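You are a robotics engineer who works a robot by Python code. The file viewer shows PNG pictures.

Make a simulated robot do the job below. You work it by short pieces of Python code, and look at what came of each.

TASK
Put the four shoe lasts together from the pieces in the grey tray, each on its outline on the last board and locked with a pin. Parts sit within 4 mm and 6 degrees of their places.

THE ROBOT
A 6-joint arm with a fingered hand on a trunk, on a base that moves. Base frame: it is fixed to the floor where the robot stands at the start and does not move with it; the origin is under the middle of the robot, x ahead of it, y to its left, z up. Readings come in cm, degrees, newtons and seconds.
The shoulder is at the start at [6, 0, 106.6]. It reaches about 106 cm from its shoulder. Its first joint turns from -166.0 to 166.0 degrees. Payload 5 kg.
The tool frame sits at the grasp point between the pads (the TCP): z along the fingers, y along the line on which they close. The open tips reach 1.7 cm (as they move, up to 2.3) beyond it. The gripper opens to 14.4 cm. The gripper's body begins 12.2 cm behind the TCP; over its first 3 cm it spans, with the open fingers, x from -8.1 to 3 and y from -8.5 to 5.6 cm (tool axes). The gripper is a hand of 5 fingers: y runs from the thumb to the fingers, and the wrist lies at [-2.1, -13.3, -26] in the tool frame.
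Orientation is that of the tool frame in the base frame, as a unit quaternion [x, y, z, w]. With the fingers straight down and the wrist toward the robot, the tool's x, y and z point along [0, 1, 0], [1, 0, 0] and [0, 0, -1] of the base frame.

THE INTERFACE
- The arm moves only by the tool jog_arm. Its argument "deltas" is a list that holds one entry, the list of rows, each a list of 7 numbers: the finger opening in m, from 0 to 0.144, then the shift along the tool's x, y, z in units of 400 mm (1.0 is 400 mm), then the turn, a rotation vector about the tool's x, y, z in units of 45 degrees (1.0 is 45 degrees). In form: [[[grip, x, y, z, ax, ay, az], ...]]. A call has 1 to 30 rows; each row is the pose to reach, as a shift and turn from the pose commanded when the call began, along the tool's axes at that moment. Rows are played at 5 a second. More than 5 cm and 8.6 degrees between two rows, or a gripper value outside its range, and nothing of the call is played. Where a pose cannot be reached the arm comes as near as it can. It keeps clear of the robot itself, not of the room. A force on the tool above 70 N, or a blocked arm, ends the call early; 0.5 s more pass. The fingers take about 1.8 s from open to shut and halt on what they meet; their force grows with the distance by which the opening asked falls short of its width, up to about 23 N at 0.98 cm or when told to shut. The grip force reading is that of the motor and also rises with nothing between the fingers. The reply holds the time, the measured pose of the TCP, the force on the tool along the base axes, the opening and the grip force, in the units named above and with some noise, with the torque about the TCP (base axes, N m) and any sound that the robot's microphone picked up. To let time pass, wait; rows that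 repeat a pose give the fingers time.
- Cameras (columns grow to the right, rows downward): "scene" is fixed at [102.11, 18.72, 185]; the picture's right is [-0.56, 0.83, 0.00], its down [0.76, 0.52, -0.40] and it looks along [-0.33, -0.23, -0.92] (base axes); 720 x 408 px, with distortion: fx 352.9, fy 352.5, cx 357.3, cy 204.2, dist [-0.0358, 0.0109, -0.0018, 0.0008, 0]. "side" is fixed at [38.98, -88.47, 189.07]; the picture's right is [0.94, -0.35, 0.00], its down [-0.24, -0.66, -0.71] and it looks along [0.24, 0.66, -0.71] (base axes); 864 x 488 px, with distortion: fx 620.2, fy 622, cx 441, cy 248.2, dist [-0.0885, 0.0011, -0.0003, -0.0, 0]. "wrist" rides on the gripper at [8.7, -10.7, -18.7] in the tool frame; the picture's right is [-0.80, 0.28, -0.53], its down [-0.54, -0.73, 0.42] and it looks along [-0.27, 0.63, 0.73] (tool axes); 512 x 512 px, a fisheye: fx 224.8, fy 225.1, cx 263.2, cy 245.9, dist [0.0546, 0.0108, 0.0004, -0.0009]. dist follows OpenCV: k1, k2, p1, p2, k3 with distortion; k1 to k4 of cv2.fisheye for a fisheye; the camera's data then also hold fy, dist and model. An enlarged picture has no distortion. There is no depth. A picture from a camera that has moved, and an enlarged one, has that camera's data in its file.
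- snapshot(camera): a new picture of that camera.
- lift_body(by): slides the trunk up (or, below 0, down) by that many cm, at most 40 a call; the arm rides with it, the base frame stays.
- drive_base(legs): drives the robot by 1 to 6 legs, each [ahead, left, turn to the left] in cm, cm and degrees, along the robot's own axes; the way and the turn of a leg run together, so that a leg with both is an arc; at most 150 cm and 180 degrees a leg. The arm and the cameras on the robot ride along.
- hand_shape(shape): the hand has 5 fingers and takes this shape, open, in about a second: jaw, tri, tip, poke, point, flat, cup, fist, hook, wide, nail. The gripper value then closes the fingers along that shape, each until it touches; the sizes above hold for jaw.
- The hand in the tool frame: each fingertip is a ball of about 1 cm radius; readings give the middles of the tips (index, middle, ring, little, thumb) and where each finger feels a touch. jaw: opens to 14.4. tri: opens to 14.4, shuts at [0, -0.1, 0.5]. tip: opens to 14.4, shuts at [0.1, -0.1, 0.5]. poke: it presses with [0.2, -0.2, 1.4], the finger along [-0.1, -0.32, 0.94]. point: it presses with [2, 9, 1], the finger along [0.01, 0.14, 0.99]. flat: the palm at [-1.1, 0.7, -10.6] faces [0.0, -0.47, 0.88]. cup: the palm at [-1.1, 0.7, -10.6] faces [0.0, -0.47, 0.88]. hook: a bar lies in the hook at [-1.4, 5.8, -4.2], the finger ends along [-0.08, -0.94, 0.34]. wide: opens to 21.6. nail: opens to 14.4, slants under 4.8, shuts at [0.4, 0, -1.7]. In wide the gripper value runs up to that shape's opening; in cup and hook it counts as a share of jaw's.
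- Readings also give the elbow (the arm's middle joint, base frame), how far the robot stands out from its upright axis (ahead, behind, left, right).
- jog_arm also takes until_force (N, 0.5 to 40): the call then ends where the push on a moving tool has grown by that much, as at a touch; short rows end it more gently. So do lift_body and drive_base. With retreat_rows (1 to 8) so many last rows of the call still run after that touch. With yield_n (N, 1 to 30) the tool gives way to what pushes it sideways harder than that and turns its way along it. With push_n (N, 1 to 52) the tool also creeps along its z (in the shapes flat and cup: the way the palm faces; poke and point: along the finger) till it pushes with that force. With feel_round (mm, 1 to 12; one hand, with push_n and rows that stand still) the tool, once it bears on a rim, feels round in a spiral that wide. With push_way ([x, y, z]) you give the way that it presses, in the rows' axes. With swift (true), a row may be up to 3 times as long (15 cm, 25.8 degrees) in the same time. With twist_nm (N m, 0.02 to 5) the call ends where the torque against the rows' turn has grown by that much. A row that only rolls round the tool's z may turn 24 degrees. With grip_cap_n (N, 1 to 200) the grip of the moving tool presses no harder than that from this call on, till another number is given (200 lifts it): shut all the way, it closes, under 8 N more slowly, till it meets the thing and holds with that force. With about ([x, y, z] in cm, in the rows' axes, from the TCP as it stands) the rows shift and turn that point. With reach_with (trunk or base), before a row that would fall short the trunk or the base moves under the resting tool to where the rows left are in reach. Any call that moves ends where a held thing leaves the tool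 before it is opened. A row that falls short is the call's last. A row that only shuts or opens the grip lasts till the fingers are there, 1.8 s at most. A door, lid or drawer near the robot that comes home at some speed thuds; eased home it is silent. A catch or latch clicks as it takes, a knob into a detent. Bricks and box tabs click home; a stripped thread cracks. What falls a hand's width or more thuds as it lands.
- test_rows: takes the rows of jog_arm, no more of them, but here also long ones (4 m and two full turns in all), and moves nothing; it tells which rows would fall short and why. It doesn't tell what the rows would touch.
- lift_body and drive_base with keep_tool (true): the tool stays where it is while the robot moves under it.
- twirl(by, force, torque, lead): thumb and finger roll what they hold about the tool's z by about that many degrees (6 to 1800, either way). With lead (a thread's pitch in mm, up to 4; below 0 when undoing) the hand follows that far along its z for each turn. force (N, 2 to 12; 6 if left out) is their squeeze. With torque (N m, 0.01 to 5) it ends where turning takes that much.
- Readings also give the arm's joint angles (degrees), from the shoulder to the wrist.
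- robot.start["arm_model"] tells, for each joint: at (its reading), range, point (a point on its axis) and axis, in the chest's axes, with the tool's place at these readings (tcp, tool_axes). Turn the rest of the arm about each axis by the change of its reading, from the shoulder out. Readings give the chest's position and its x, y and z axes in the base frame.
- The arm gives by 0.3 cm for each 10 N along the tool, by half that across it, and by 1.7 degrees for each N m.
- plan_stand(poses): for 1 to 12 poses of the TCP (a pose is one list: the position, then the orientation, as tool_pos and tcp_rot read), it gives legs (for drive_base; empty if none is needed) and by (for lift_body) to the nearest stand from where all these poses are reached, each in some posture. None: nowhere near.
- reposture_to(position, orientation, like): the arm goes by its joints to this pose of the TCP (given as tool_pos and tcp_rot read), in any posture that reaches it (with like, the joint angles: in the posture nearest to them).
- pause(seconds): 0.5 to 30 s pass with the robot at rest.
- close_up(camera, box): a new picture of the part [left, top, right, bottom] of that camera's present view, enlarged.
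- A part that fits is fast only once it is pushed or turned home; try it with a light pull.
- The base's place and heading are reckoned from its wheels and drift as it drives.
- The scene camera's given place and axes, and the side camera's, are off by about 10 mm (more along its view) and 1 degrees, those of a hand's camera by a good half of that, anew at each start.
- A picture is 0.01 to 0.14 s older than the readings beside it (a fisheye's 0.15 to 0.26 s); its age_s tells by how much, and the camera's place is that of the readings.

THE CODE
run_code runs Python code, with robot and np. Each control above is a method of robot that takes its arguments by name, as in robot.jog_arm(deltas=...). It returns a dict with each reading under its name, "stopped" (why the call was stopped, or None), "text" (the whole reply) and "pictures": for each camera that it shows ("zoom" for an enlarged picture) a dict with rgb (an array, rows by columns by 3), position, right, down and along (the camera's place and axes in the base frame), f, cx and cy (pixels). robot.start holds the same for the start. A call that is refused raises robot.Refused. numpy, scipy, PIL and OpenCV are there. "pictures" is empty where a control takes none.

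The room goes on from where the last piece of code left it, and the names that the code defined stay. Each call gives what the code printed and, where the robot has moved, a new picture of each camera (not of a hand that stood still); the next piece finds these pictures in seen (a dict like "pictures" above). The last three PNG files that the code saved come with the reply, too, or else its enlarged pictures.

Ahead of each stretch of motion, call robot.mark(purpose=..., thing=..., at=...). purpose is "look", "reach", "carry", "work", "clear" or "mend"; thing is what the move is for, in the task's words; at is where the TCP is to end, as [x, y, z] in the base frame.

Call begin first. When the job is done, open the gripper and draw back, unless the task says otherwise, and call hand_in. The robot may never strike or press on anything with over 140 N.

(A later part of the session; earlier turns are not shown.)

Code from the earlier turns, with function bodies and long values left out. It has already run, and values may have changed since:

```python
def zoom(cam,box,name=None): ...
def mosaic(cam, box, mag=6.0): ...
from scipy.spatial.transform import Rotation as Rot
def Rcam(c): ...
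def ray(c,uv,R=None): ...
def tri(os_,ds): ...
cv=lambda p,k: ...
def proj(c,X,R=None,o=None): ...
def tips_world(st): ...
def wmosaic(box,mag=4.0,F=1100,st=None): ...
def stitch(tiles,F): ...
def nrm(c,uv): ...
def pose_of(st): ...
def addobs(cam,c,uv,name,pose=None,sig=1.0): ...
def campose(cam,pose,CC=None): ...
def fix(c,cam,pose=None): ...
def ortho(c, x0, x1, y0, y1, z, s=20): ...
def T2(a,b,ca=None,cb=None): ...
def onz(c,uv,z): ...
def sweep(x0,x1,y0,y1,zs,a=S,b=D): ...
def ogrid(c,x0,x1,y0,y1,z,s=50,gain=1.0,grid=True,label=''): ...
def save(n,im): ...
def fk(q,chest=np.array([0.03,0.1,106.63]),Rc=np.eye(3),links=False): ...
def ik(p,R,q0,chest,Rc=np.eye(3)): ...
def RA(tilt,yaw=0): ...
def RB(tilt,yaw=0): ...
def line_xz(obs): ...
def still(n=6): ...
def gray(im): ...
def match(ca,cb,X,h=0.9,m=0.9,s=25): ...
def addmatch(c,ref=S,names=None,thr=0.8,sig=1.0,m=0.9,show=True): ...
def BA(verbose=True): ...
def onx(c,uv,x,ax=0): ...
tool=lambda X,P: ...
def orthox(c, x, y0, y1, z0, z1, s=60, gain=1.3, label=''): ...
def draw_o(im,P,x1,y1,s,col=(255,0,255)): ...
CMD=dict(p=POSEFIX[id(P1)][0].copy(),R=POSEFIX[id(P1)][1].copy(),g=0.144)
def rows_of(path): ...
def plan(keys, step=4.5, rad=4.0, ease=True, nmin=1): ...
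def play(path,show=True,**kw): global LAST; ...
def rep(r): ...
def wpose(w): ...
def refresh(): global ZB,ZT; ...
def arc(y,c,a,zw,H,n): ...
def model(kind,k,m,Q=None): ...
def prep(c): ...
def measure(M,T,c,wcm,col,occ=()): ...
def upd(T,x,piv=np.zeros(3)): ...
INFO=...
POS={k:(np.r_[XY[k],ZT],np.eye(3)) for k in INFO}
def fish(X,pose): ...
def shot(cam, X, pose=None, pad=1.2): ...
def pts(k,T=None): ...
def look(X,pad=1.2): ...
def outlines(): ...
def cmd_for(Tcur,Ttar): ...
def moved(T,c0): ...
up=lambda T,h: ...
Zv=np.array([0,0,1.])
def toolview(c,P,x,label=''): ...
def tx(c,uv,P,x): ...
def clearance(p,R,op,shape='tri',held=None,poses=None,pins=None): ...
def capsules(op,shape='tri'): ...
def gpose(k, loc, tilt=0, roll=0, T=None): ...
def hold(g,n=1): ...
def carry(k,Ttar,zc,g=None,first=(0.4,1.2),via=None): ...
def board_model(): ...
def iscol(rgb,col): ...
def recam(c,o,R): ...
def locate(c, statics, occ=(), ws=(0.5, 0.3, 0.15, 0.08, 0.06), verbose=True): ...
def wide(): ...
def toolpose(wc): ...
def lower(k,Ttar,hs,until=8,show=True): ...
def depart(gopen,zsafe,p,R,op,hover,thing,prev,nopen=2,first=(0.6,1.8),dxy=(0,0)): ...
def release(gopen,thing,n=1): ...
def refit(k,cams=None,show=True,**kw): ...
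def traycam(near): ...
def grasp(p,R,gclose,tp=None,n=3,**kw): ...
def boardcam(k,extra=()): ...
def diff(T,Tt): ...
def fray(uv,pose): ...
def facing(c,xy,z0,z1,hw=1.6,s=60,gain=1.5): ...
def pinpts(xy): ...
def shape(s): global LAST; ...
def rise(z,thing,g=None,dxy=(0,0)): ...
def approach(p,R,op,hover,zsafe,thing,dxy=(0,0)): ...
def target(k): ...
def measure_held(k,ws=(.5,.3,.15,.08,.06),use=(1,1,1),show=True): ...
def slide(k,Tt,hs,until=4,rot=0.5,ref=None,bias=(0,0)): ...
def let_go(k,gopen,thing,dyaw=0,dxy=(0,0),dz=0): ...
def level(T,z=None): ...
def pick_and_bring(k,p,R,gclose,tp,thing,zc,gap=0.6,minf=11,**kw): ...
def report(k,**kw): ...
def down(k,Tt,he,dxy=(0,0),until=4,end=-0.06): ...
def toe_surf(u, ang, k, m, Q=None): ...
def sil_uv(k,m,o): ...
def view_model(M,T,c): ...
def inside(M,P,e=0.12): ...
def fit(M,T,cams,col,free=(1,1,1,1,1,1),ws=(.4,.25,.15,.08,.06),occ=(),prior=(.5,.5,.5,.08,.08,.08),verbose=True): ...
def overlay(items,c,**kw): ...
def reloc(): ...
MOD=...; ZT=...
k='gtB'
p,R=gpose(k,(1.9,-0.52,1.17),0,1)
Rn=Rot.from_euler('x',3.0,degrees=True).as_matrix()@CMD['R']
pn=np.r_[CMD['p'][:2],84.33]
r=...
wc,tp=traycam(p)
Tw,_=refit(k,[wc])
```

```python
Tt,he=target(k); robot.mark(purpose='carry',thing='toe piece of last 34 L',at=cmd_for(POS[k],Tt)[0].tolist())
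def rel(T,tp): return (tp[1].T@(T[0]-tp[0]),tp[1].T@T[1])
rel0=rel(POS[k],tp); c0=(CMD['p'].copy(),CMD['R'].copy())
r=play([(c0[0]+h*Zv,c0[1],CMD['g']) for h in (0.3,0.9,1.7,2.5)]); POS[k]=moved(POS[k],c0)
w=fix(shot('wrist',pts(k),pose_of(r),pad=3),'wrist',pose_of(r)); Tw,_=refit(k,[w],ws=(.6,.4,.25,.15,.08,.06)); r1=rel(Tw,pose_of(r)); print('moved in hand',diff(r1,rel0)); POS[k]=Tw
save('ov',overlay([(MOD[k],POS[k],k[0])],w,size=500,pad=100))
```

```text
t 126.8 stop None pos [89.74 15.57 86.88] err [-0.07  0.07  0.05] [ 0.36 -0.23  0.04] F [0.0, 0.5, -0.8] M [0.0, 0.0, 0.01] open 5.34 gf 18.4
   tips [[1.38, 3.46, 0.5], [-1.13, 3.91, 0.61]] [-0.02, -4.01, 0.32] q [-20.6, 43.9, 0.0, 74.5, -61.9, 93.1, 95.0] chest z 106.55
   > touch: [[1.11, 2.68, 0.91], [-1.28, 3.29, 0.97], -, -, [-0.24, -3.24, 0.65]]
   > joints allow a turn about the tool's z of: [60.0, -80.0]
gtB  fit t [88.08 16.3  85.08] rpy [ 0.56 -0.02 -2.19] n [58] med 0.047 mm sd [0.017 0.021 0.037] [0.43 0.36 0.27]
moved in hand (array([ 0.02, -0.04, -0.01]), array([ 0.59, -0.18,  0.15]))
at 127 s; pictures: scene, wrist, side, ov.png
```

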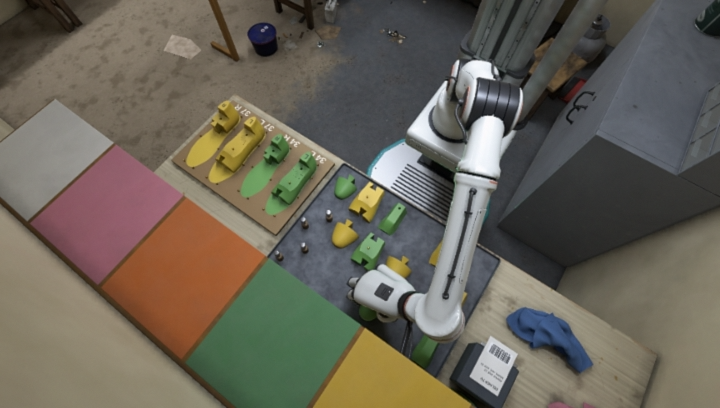

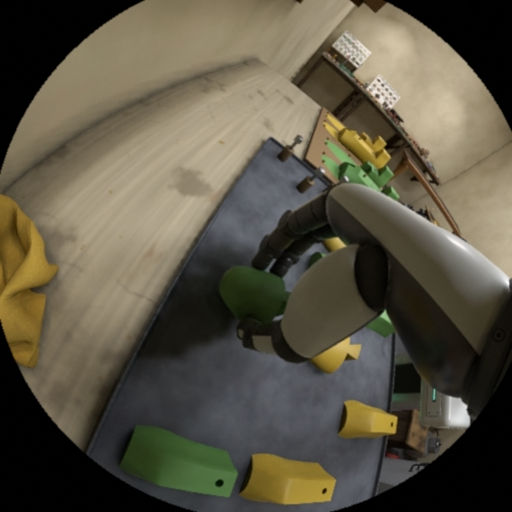

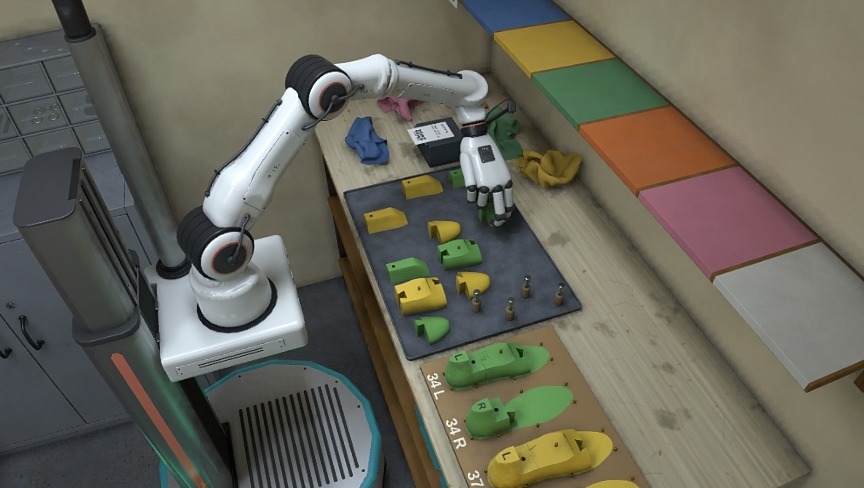

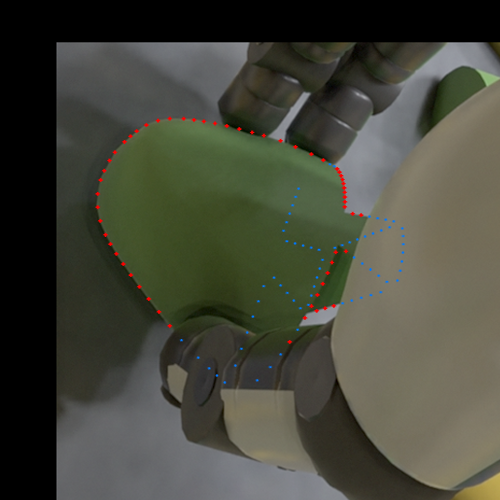

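```python
POS['gmB']=level(POS['gmB'],83.555); Tt,he=target(k); print(Tt[0],he)
r=carry(k,up(Tt,he+0.6),90.3,first=(1.0,))
out=report(k)
```

```text
[ 79.09994293 -25.02273562  83.555     ] 4.124892664111733
t 130.3 stop None pos [ 80.72 -25.69  89.63] err [-0.14  0.05 -0.4 ] [0.12 0.06 0.07] F [-0.1, -0.7, -0.8] M [-0.02, 0.0, 0.0] open 5.31 gf 16.7
   tips [[1.38, 3.46, 0.5], [-1.13, 3.91, 0.61]] [0.0, -3.91, 0.43] q [19.0, 26.5, 0.0, 98.9, -62.0, 58.6, 82.4] chest z 106.51
   > touch: [[1.1, 2.69, 0.93], [-1.28, 3.18, 0.94], -, -, [-0.13, -3.23, 0.68]]
   > joints allow a turn about the tool's z of: [100.0, -40.0]
expected [ 79.1  -25.02  88.28]
  cam [ 0.24 -0.09  0.17] [-0.02 -0.06 -0.19] n [234, 42, 0, 18, 2, 7, 81] med 0.075 mm sd [0.022 0.009 0.014]
  tool by vision - cmd [ 0.09 -0.02 -0.23] [ 0.09  0.   -0.12]  - reading [ 0.23 -0.07  0.17]
gtB  fit t [ 79.19 -25.16  87.9 ] rpy [-0.51  0.58 -0.06] n [56] med 0.059 mm sd [0.021 0.025 0.042] [0.43 0.39 0.27]
gtB  fit t [ 79.21 -25.1   87.97] rpy [-0.29  0.88 -0.34] n [20, 45, 54] med 0.095 mm sd [0.006 0.009 0.013] [0.36 0.25 0.16]
gtB  fit t [ 79.23 -25.05  87.9 ] rpy [-0.25  0.74 -0.16] n [19, 45] med 0.045 mm sd [0.012 0.017 0.025] [0.52 0.31 0.22]
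all (array([ 0.11, -0.08,  0.29]), array([-0.29,  0.88, -0.42])) 
wrist (array([ 0.09, -0.14,  0.22]), array([-0.51,  0.58, -0.14])) 
fixed (array([ 0.13, -0.03,  0.22]), array([-0.24,  0.74, -0.24]))
at 130 s; pictures: scene, wrist, side, ov.png
```

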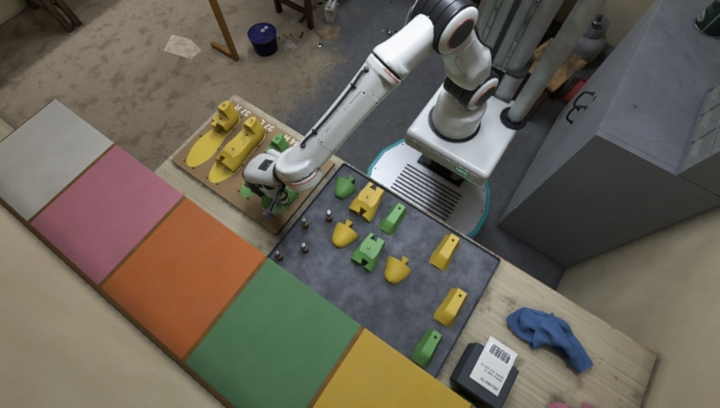

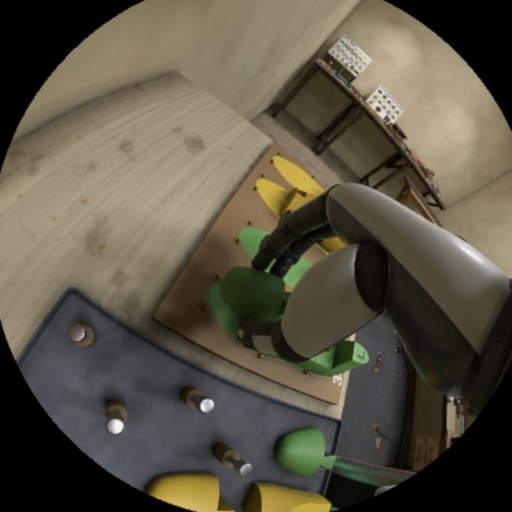

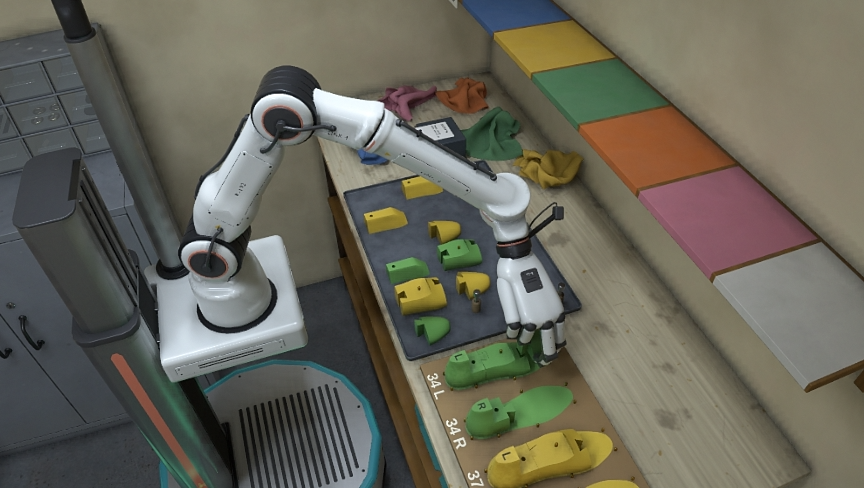

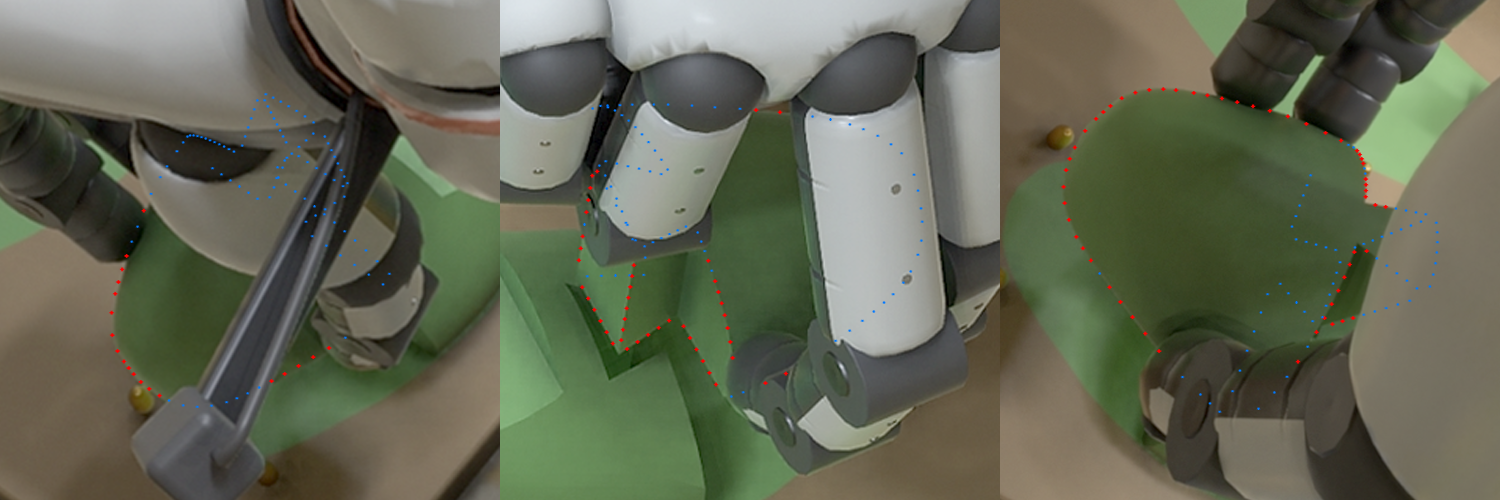

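```python
CMD['g']=0.043
r=slide(k,Tt,[he+0.18,he+0.1,he+0.1],until=None,rot=0.7,ref=(-1.2,-0.95,0))
out=report(k,ws=(.25,.15,.1,.06))
```

```text
t 131.1 stop None pos [ 80.68 -25.49  89.67] err [-0.05  0.17 -0.18] [0.38 0.12 0.23] F [0.0, -0.3, -0.8] M [0.0, -0.01, -0.02] open 5.23 gf 22.8
   tips [[1.18, 3.32, 0.51], [-1.13, 3.91, 0.61]] [0.0, -3.91, 0.43] q [19.4, 25.9, 0.0, 99.9, -61.4, 56.9, 82.6] chest z 106.51
   > touch: [[1.17, 2.73, 0.94], [-1.3, 3.23, 0.88], -, -, [-0.31, -3.23, 0.66]]
   > joints allow a turn about the tool's z of: [110.0, -40.0]
  cam [ 0.09 -0.06  0.07] [-0.05 -0.09 -0.08] n [224, 39, 0, 13, 5, 6, 80] med 0.065 mm sd [0.023 0.009 0.014]
  tool by vision - cmd [ 0.06  0.1  -0.12] [0.33 0.02 0.15]  - reading [ 0.11 -0.07  0.07]
gtB  fit t [ 78.99 -24.99  87.8 ] rpy [ 0.1  -0.1   0.98] n [57] med 0.055 mm sd [0.021 0.025 0.041] [0.42 0.37 0.27]
gtB  fit t [ 79.01 -24.96  87.85] rpy [ 0.27 -0.    1.04] n [21, 46, 57] med 0.05 mm sd [0.006 0.009 0.011] [0.33 0.22 0.15]
gtB  fit t [ 79.03 -24.94  87.81] rpy [0.26 0.23 0.85] n [18, 48] med 0.053 mm sd [0.015 0.022 0.028] [0.63 0.33 0.24]
all (array([-0.09,  0.06,  0.17]), array([ 0.27, -0.  ,  0.96])) 
wrist (array([-0.11,  0.03,  0.12]), array([ 0.1, -0.1,  0.9])) 
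fixed (array([-0.07,  0.08,  0.13]), array([0.25, 0.23, 0.77]))
at 131 s; pictures: scene, wrist, side, ov.png
```

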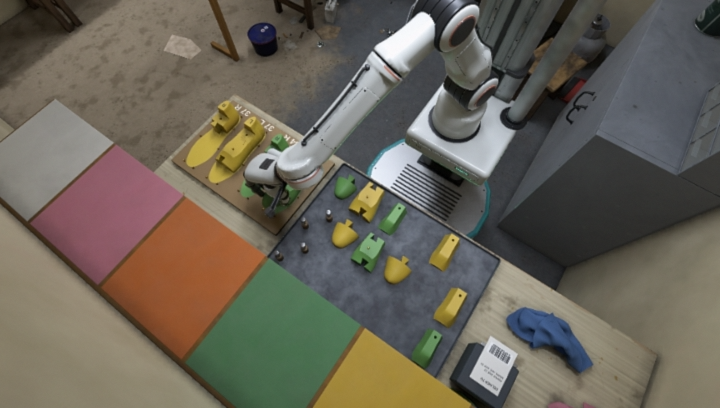

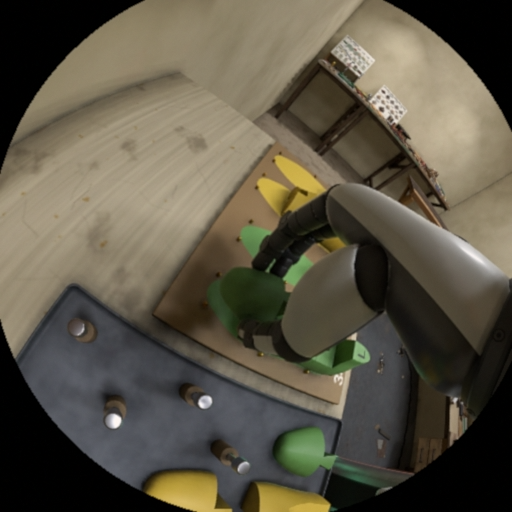

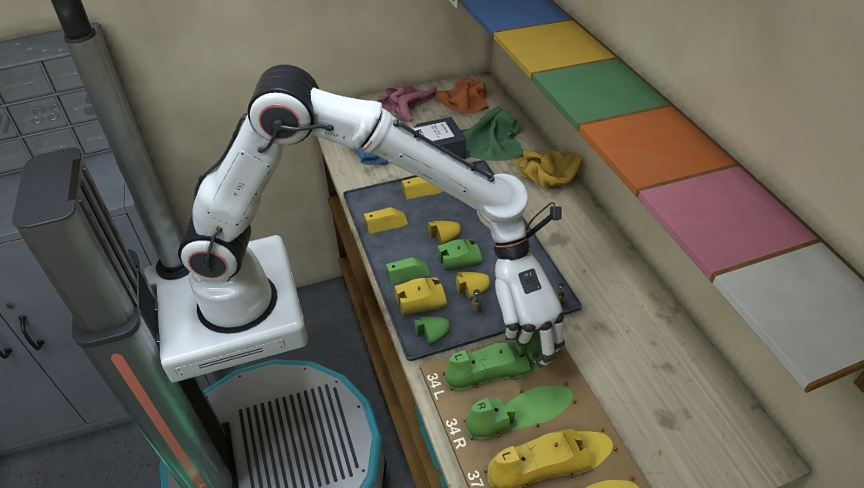

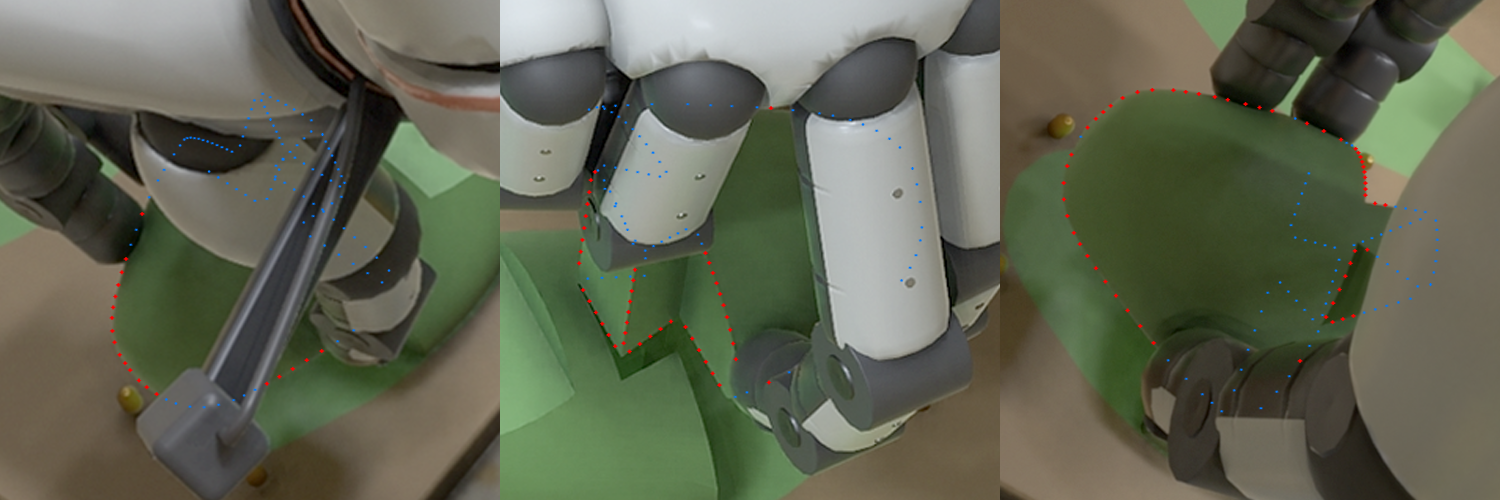

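```python
def refpt(k):
    kind,kk,m=INFO[k]; return np.array({'m':(0.8,0.5*m,0),'t':(-1.1,-(0.405*kk+0.595)*m,0),'c':(0,0,0),'h':(0,0,0)}[kind])
def report(k,**kw):
    Tt,he=target(k); T,Tw,cs,wc,tp=measure_held(k,**kw); Tf,_=refit(k,cs,ws=(.1,.06)); f=refpt(k); at=lambda T:(T[0]+T[1]@f,T[1])
    for nm,X in (('all',T),('wrist',Tw),('fixed',Tf)): print(nm,*diff(at(X),at(up(Tt,he))))
    return T,Tw,Tf
r=slide(k,Tt,[he+0.12,he+0.07,he+0.07],until=None,rot=0.5,ref=refpt(k))
out=report(k,ws=(.25,.15,.1,.06))
```

```text
t 131.8 stop None pos [ 80.77 -25.65  89.49] err [-0.04  0.07 -0.27] [ 0.18 -0.12  0.14] F [0.2, 0.3, -1.4] M [0.01, -0.01, 0.0] open 5.23 gf 22.3
   tips [[1.18, 3.32, 0.51], [-1.13, 3.91, 0.61]] [0.0, -3.91, 0.43] q [19.2, 26.1, 0.0, 99.8, -62.0, 57.2, 83.6] chest z 106.52
   > touch: [[1.21, 2.74, 0.92], [-1.31, 3.19, 0.93], -, -, [-0.32, -3.19, 0.69]]
   > joints allow a turn about the tool's z of: [100.0, -40.0]
  cam [0.1  0.08 0.12] [-0.09 -0.08 -0.05] n [227, 40, 0, 12, 2, 7, 85] med 0.063 mm sd [0.023 0.009 0.014]
  tool by vision - cmd [ 0.08  0.13 -0.14] [ 0.09 -0.2   0.09]  - reading [0.11 0.06 0.13]
gtB  fit t [ 79.1  -25.02  87.68] rpy [-0.23 -0.34  0.5 ] n [57] med 0.059 mm sd [0.02  0.024 0.039] [0.42 0.38 0.27]
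gtB  fit t [ 79.13 -24.99  87.73] rpy [-0.2  -0.12  0.56] n [20, 46, 58] med 0.068 mm sd [0.005 0.009 0.012] [0.33 0.23 0.14]
gtB  fit t [ 79.12 -25.    87.76] rpy [-0.18 -0.01  0.58] n [19, 45] med 0.052 mm sd [0.013 0.016 0.025] [0.56 0.33 0.26]
all [0.03 0.02 0.06] [-0.2  -0.12  0.48]
wrist [ 0.01 -0.   -0.01] [-0.23 -0.34  0.42]
fixed [0.02 0.01 0.08] [-0.18 -0.02  0.5 ]
at 132 s; pictures: scene, wrist, side, ov.png
```

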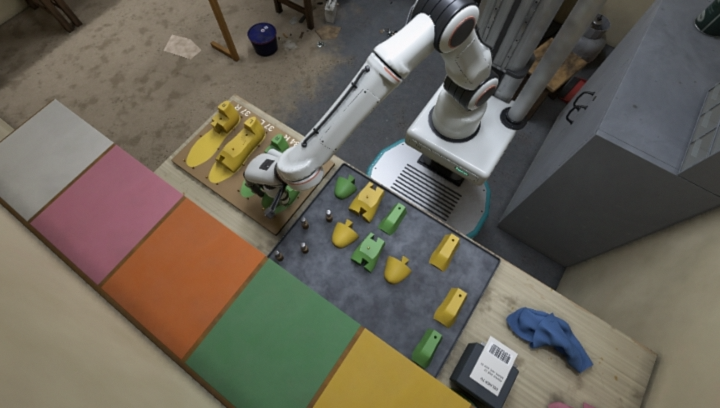

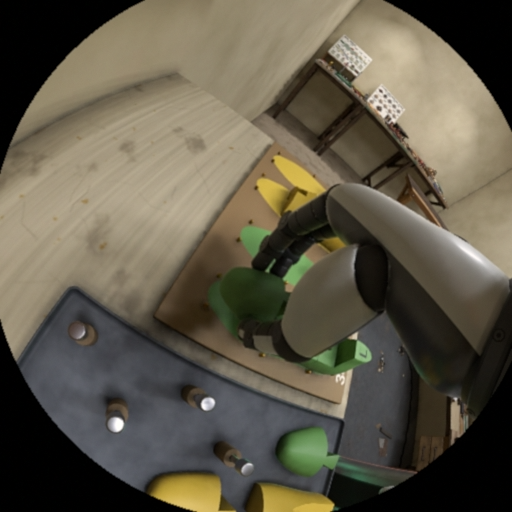

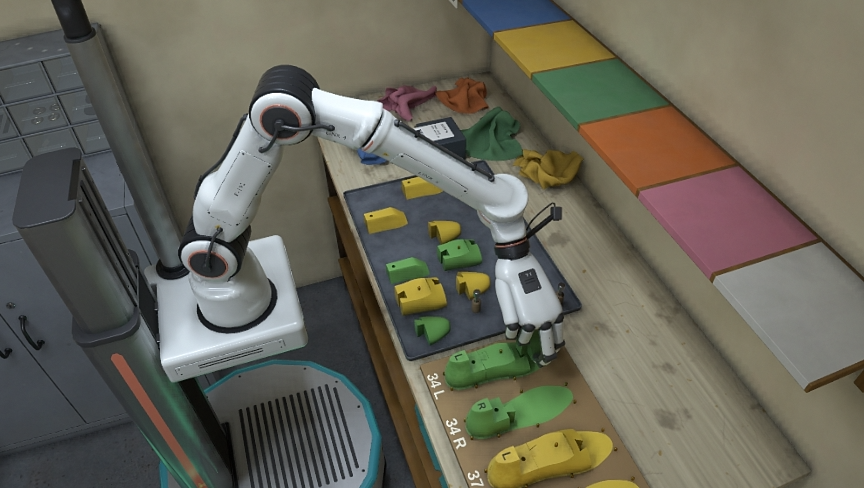

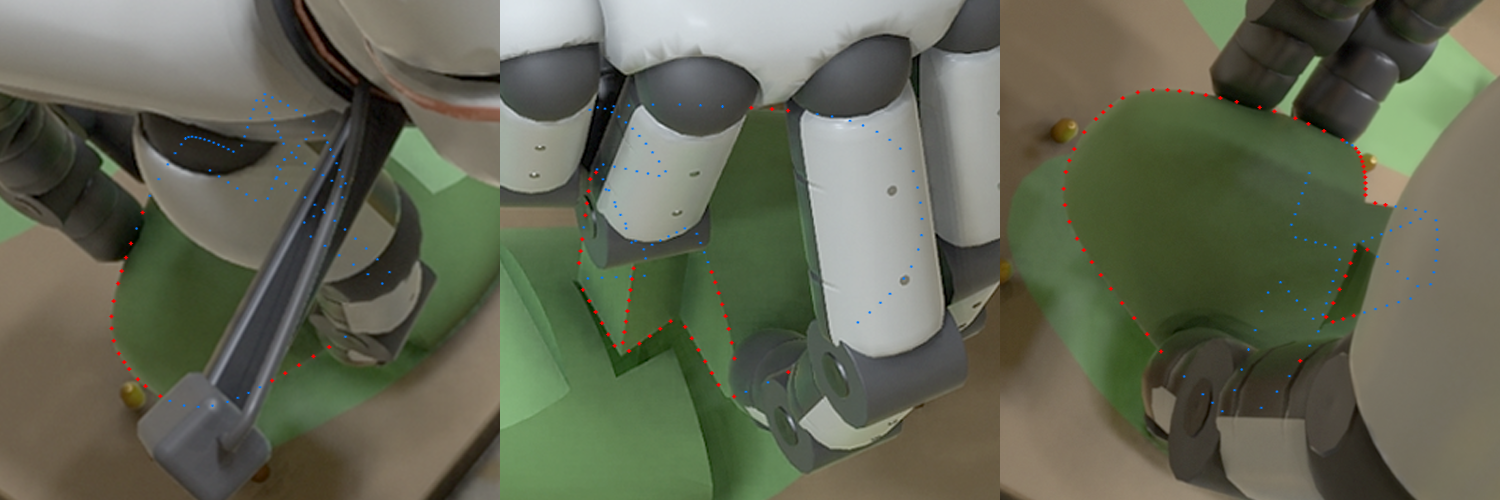

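```python
print(clearance(*cmd_for(POS[k],Tt),6.6,'tri',k,poses={**POS,k:Tt}))
r=down(k,Tt,he,(0,-0.01))
T,Tw,cs,wc,tp=measure_held(k); print('all',diff(T,Tt),diff(Tw,Tt))
```

```text
{'gmB': (0.39, 'middle')}
t 134.8 stop None pos [ 80.71 -25.72  85.51] err [-0.1   0.01 -0.01] [ 0.18 -0.12  0.14] F [-1.3, -1.2, 2.3] M [0.05, 0.06, 0.04] open 5.26 gf 22.8
   tips [[1.18, 3.32, 0.51], [-1.13, 3.91, 0.61]] [0.0, -3.91, 0.43] q [19.2, 29.8, 0.0, 100.8, -64.1, 53.5, 89.5] chest z 106.52
   > touch: [[1.11, 2.67, 0.85], [-1.28, 3.18, 0.88], -, -, [-0.13, -3.16, 0.63]]
   > joints allow a turn about the tool's z of: [160.0, -40.0]
  cam [ 0.17  0.09 -0.05] [-0.07 -0.08 -0.05] n [206, 58, 0, 0, 67, 38, 72] med 0.073 mm sd [0.015 0.007 0.011]
  tool by vision - cmd [ 0.09  0.08 -0.06] [ 0.11 -0.2   0.09]  - reading [ 0.19  0.07 -0.05]
gtB  fit t [ 79.18 -25.06  83.53] rpy [-1.04 -0.66 -0.16] n [44] med 0.051 mm sd [0.022 0.039 0.062] [0.59 0.58 0.46]
gtB  fit t [ 79.18 -25.    83.64] rpy [ 0.47  0.26 -0.47] n [16, 14, 49] med 0.104 mm sd [0.009 0.017 0.023] [0.54 0.35 0.24]
all (array([0.08, 0.02, 0.08]), array([ 0.47,  0.26, -0.55])) (array([ 0.08, -0.03, -0.03]), array([-1.04, -0.66, -0.25]))
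at 135 s; pictures: scene, wrist, side, ov.png
```

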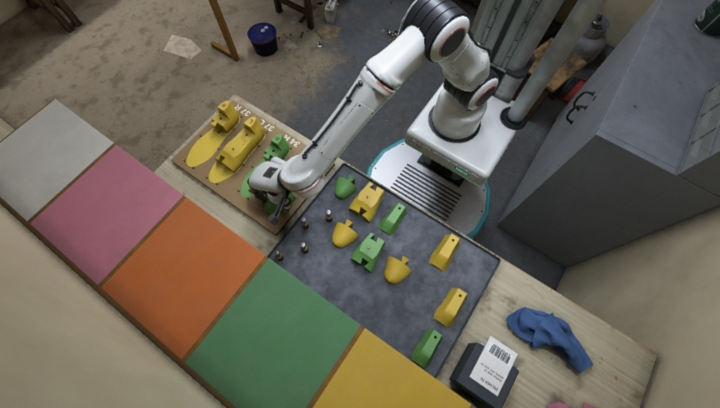

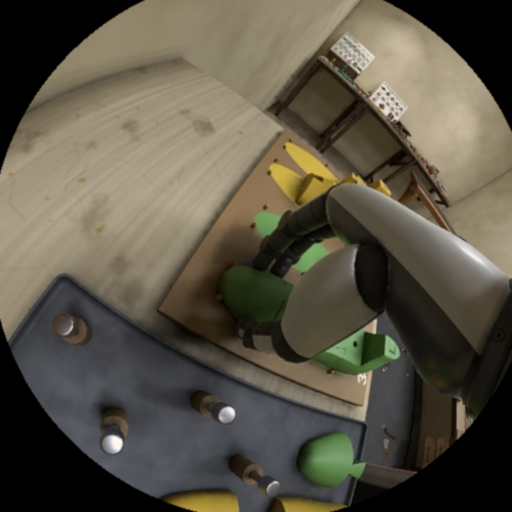

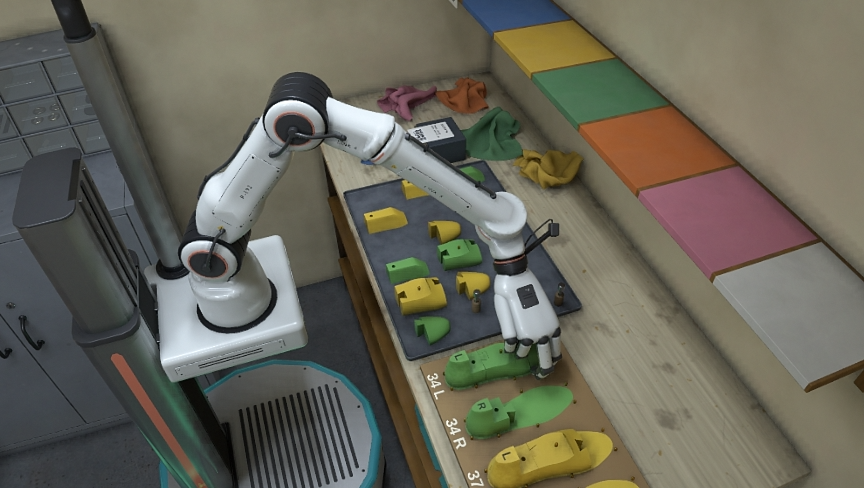

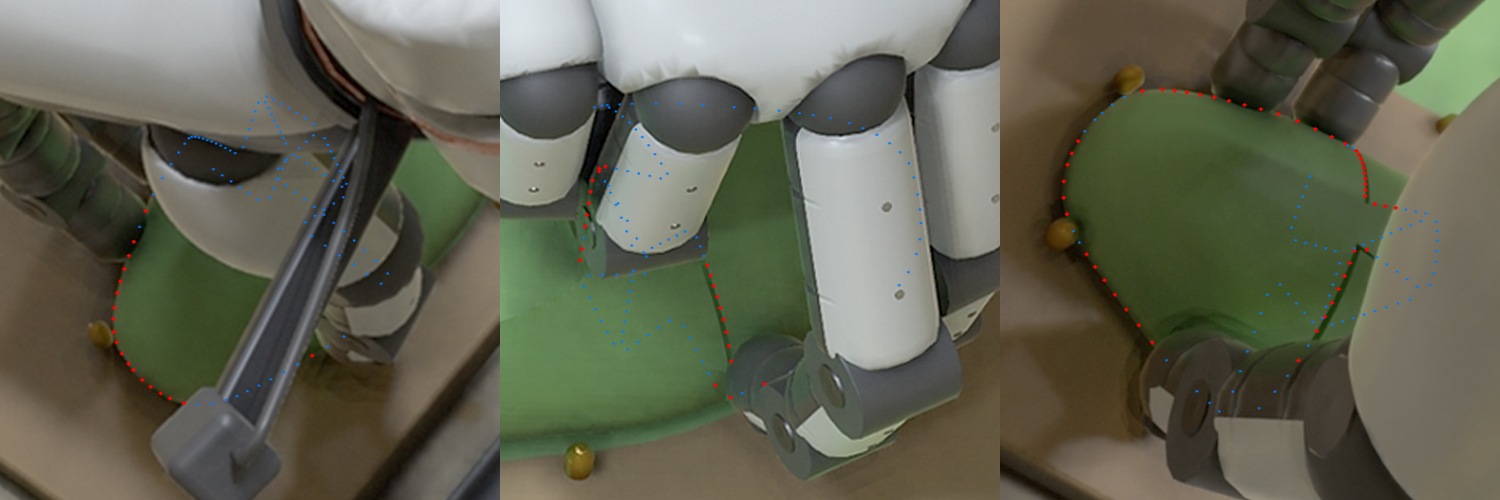

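```python
POS[k]=level(T,83.555)
def options(k,locs,op,shape='tri',tilt=0):
    Tt=target(k)[0]
    for loc,ro in locs:
        print(loc,ro,'tray',clearance(*gpose(k,loc,tilt,ro),op,shape,k),'board',clearance(*gpose(k,loc,tilt,ro,T=Tt),op-0.2,shape,k,poses={**POS,k:Tt}))
options('gmA',[((4.9,-.15,z),ro) for z in (2.0,2.3) for ro in (3,6)],7.0)
let_go(k,0.068,'toe piece of last 34 L')
prev=k; k='gmA'; p,R=gpose(k,(4.9,-0.15,2.2),0,5)
r=depart(0.068,92.0,p,R,0.070,3.0,'middle piece of last 34 R','toe piece of last 34 L',nopen=0)
for j in ('ghL','gmB','gtB'): POS[j],cs=refit(j,free=(1,1,1,0,0,1))
print(diff(POS['gtB'],target('gtB')[0]))
wc,tp=traycam(p)
X=np.vstack([pts(j) for j in ('ghL','gmB','gtB')]+[POS['gtB'][0]+[6,0,0]]); cs=[shot('scene',X),shot('side',X)]
save('ov',np.hstack([overlay([(MOD['gtB'],POS['gtB'],'g'),(MOD['gmB'],POS['gmB'],'g')],c,size=500,pad=60) for c in cs]+[overlay([(MOD[k],POS[k],k[0])],wc,size=500,pad=160)]))
```

```text
(4.9, -0.15, 2.0) 3 tray {'ytA': (0.06, 'middle'), 'ytB': (0.45, 'thumb')} board {'ymB': (0.7, 'middle')}
(4.9, -0.15, 2.0) 6 tray {'ytA': (0.28, 'middle'), 'ytB': (0.37, 'thumb')} board {}
(4.9, -0.15, 2.3) 3 tray {'ytA': (0.27, 'middle'), 'ytB': (0.57, 'thumb')} board {'ymB': (0.78, 'middle')}
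(4.9, -0.15, 2.3) 6 tray {'ytA': (0.49, 'middle'), 'ytB': (0.48, 'thumb')} board {}
t 139.9 stop None pos [77.44  6.5  88.15] err [ 0.04  0.06 -0.16] [ 0.3  -0.11  0.08] F [0.3, -0.3, 0.5] M [0.01, 0.01, -0.01] open 6.93 gf 0.0
   tips [[1.12, 4.46, 0.59], [-1.25, 4.41, 0.63]] [0.06, -4.68, 0.35] q [-18.7, 24.3, 0.0, 107.1, -66.2, 83.5, 107.1] chest z 106.65
   > joints allow a turn about the tool's z of: [120.0, -80.0]
ghL  fit h [ 68.25 -25.05  83.56] rpy [ 0.    0.   -0.17] n [83, 82] med 0.114 mm sd [0.005 0.005 0.007] [0.   0.   0.12]
gmB  fit m [ 69.88 -25.04  83.54] rpy [0.  0.  0.1] n [109, 114] med 0.105 mm sd [0.004 0.004 0.006] [0.   0.   0.09]
gtB  fit t [ 79.18 -25.05  83.56] rpy [ 0.    0.   -0.01] n [70, 70] med 0.088 mm sd [0.004 0.007 0.009] [0.   0.   0.11]
(array([ 0.07, -0.03,  0.02]), array([ 0.  ,  0.  , -0.11]))
  cam [-0.01  0.11  0.08] [-0.16 -0.06 -0.12] n [131, 16, 3, 3, 51, 52] med 0.065 mm sd [0.014 0.018 0.014]
  tool by vision - cmd [ 0.02  0.14 -0.05] [ 0.14 -0.17 -0.04]  - reading [-0.02  0.08  0.11]
at 140 s; pictures: scene, wrist, side, ov.png
```

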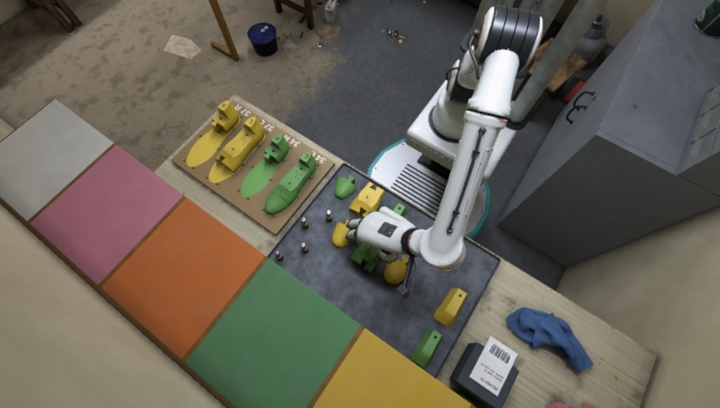

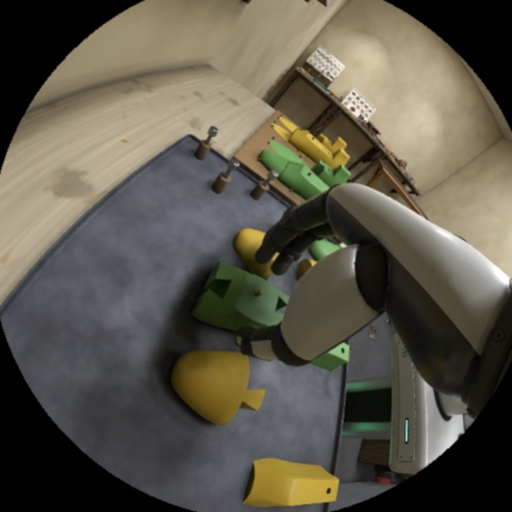

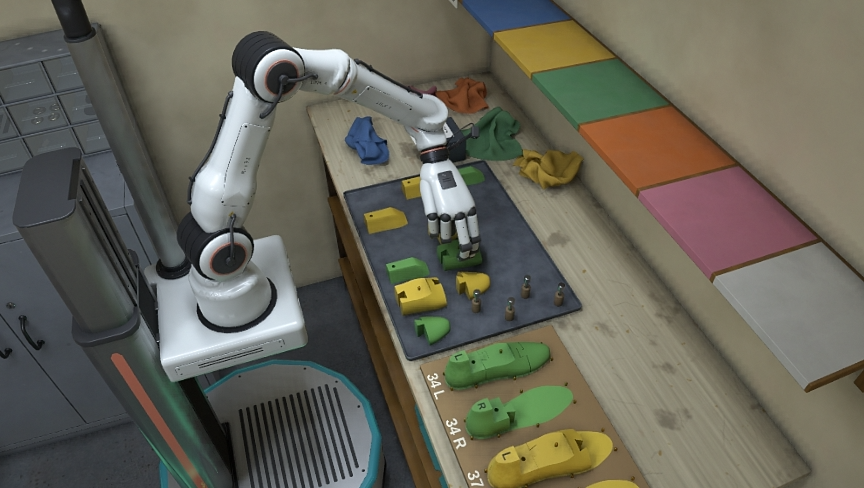

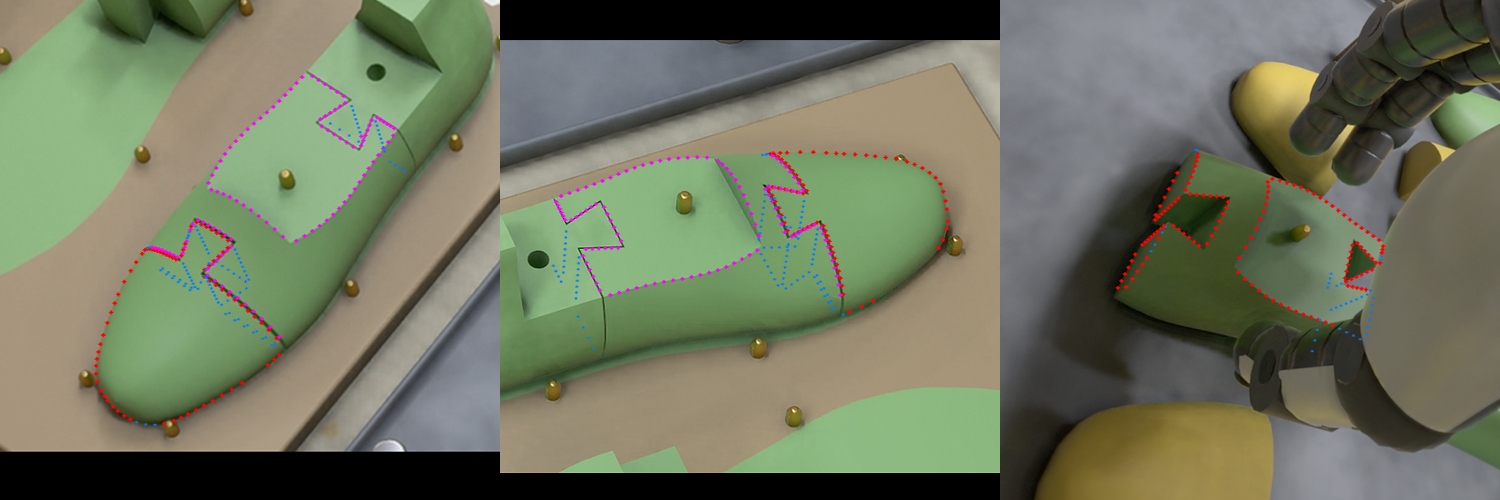

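```python
out=pick_and_bring(k,p,R,0.048,tp,'middle piece of last 34 R',90.6,gap=0.6)
```

```text
t 142.4 stop None pos [77.34  6.48 85.18] err [-0.06  0.04 -0.13] [ 0.19 -0.11  0.08] F [-0.9, -0.2, 0.8] M [-0.05, -0.04, 0.04] open 5.84 gf 23.4
   tips [[1.22, 3.94, 0.57], [-1.31, 3.85, 0.61]] [-0.01, -4.07, 0.41] q [-18.7, 27.2, 0.0, 107.7, -66.0, 80.2, 110.9] chest z 106.66
   > mean force: [0.21, -0.16, 0.03]
   > touch: [[1.18, 3.3, 0.68], [-1.15, 3.17, 0.69], -, -, [0.1, -3.35, 0.6]]
   > joints allow a turn about the tool's z of: [120.0, -90.0]
  cam [ 0.05 -0.09  0.01] [-0.18 -0.06 -0.07] n [94, 10, 1, 2, 50, 65] med 0.076 mm sd [0.012 0.019 0.014]
  tool by vision - cmd [-0.   -0.09 -0.09] [ 0.01 -0.17  0.01]  - reading [ 0.06 -0.13  0.04]
gmA  fit m [72.89  6.33 82.71] rpy [-0.02  0.19 -0.48] n [94] med 0.047 mm sd [0.018 0.05  0.064] [0.35 0.18 0.16]
t 146.4 stop None pos [ 74.27 -36.34  90.6 ] err [-0.11 -0.15 -0.2 ] [ 0.17 -0.35  0.03] F [0.5, 0.0, -2.1] M [-0.04, -0.01, -0.03] open 5.8 gf 22.9
   tips [[1.28, 4.03, 0.57], [-1.31, 3.85, 0.61]] [-0.01, -4.07, 0.41] q [29.8, 23.4, 0.0, 104.4, -69.7, 50.1, 86.4] chest z 106.55
   > touch: [[1.24, 3.28, 0.69], [-1.18, 3.12, 0.68], -, -, [0.16, -3.31, 0.66]]
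   > joints allow a turn about the tool's z of: [170.0, -40.0]
expected [ 69.88 -36.34  88.19]
  cam [ 0.2   0.03 -0.05] [ 0.07  0.08 -0.03] n [252, 76, 0, 26, 46, 115, 70, 42] med 0.077 mm sd [0.009 0.007 0.009]
  tool by vision - cmd [ 0.05 -0.09 -0.25] [ 0.24 -0.27  0.  ]  - reading [ 0.16  0.06 -0.05]
gmA  fit m [ 69.96 -36.35  87.98] rpy [0.16 0.29 0.18] n [92] med 0.039 mm sd [0.017 0.05  0.065] [0.35 0.18 0.16]
gmA  fit m [ 69.93 -36.32  87.98] rpy [ 0.26  0.44 -0.03] n [75, 50, 92] med 0.108 mm sd [0.004 0.008 0.01 ] [0.21 0.1  0.07]
gmA  fit m [ 69.93 -36.34  87.95] rpy [-0.09  0.3   0.24] n [73, 52] med 0.044 mm sd [0.004 0.008 0.012] [0.26 0.12 0.07]
all [0.05 0.02 0.38] [ 0.25  0.44 -0.2 ]
wrist [ 0.08 -0.01  0.38] [0.16 0.29 0.02]
fixed [0.05 0.   0.35] [-0.09  0.3   0.07]
at 146 s; pictures: scene, wrist, side, ov.png
```

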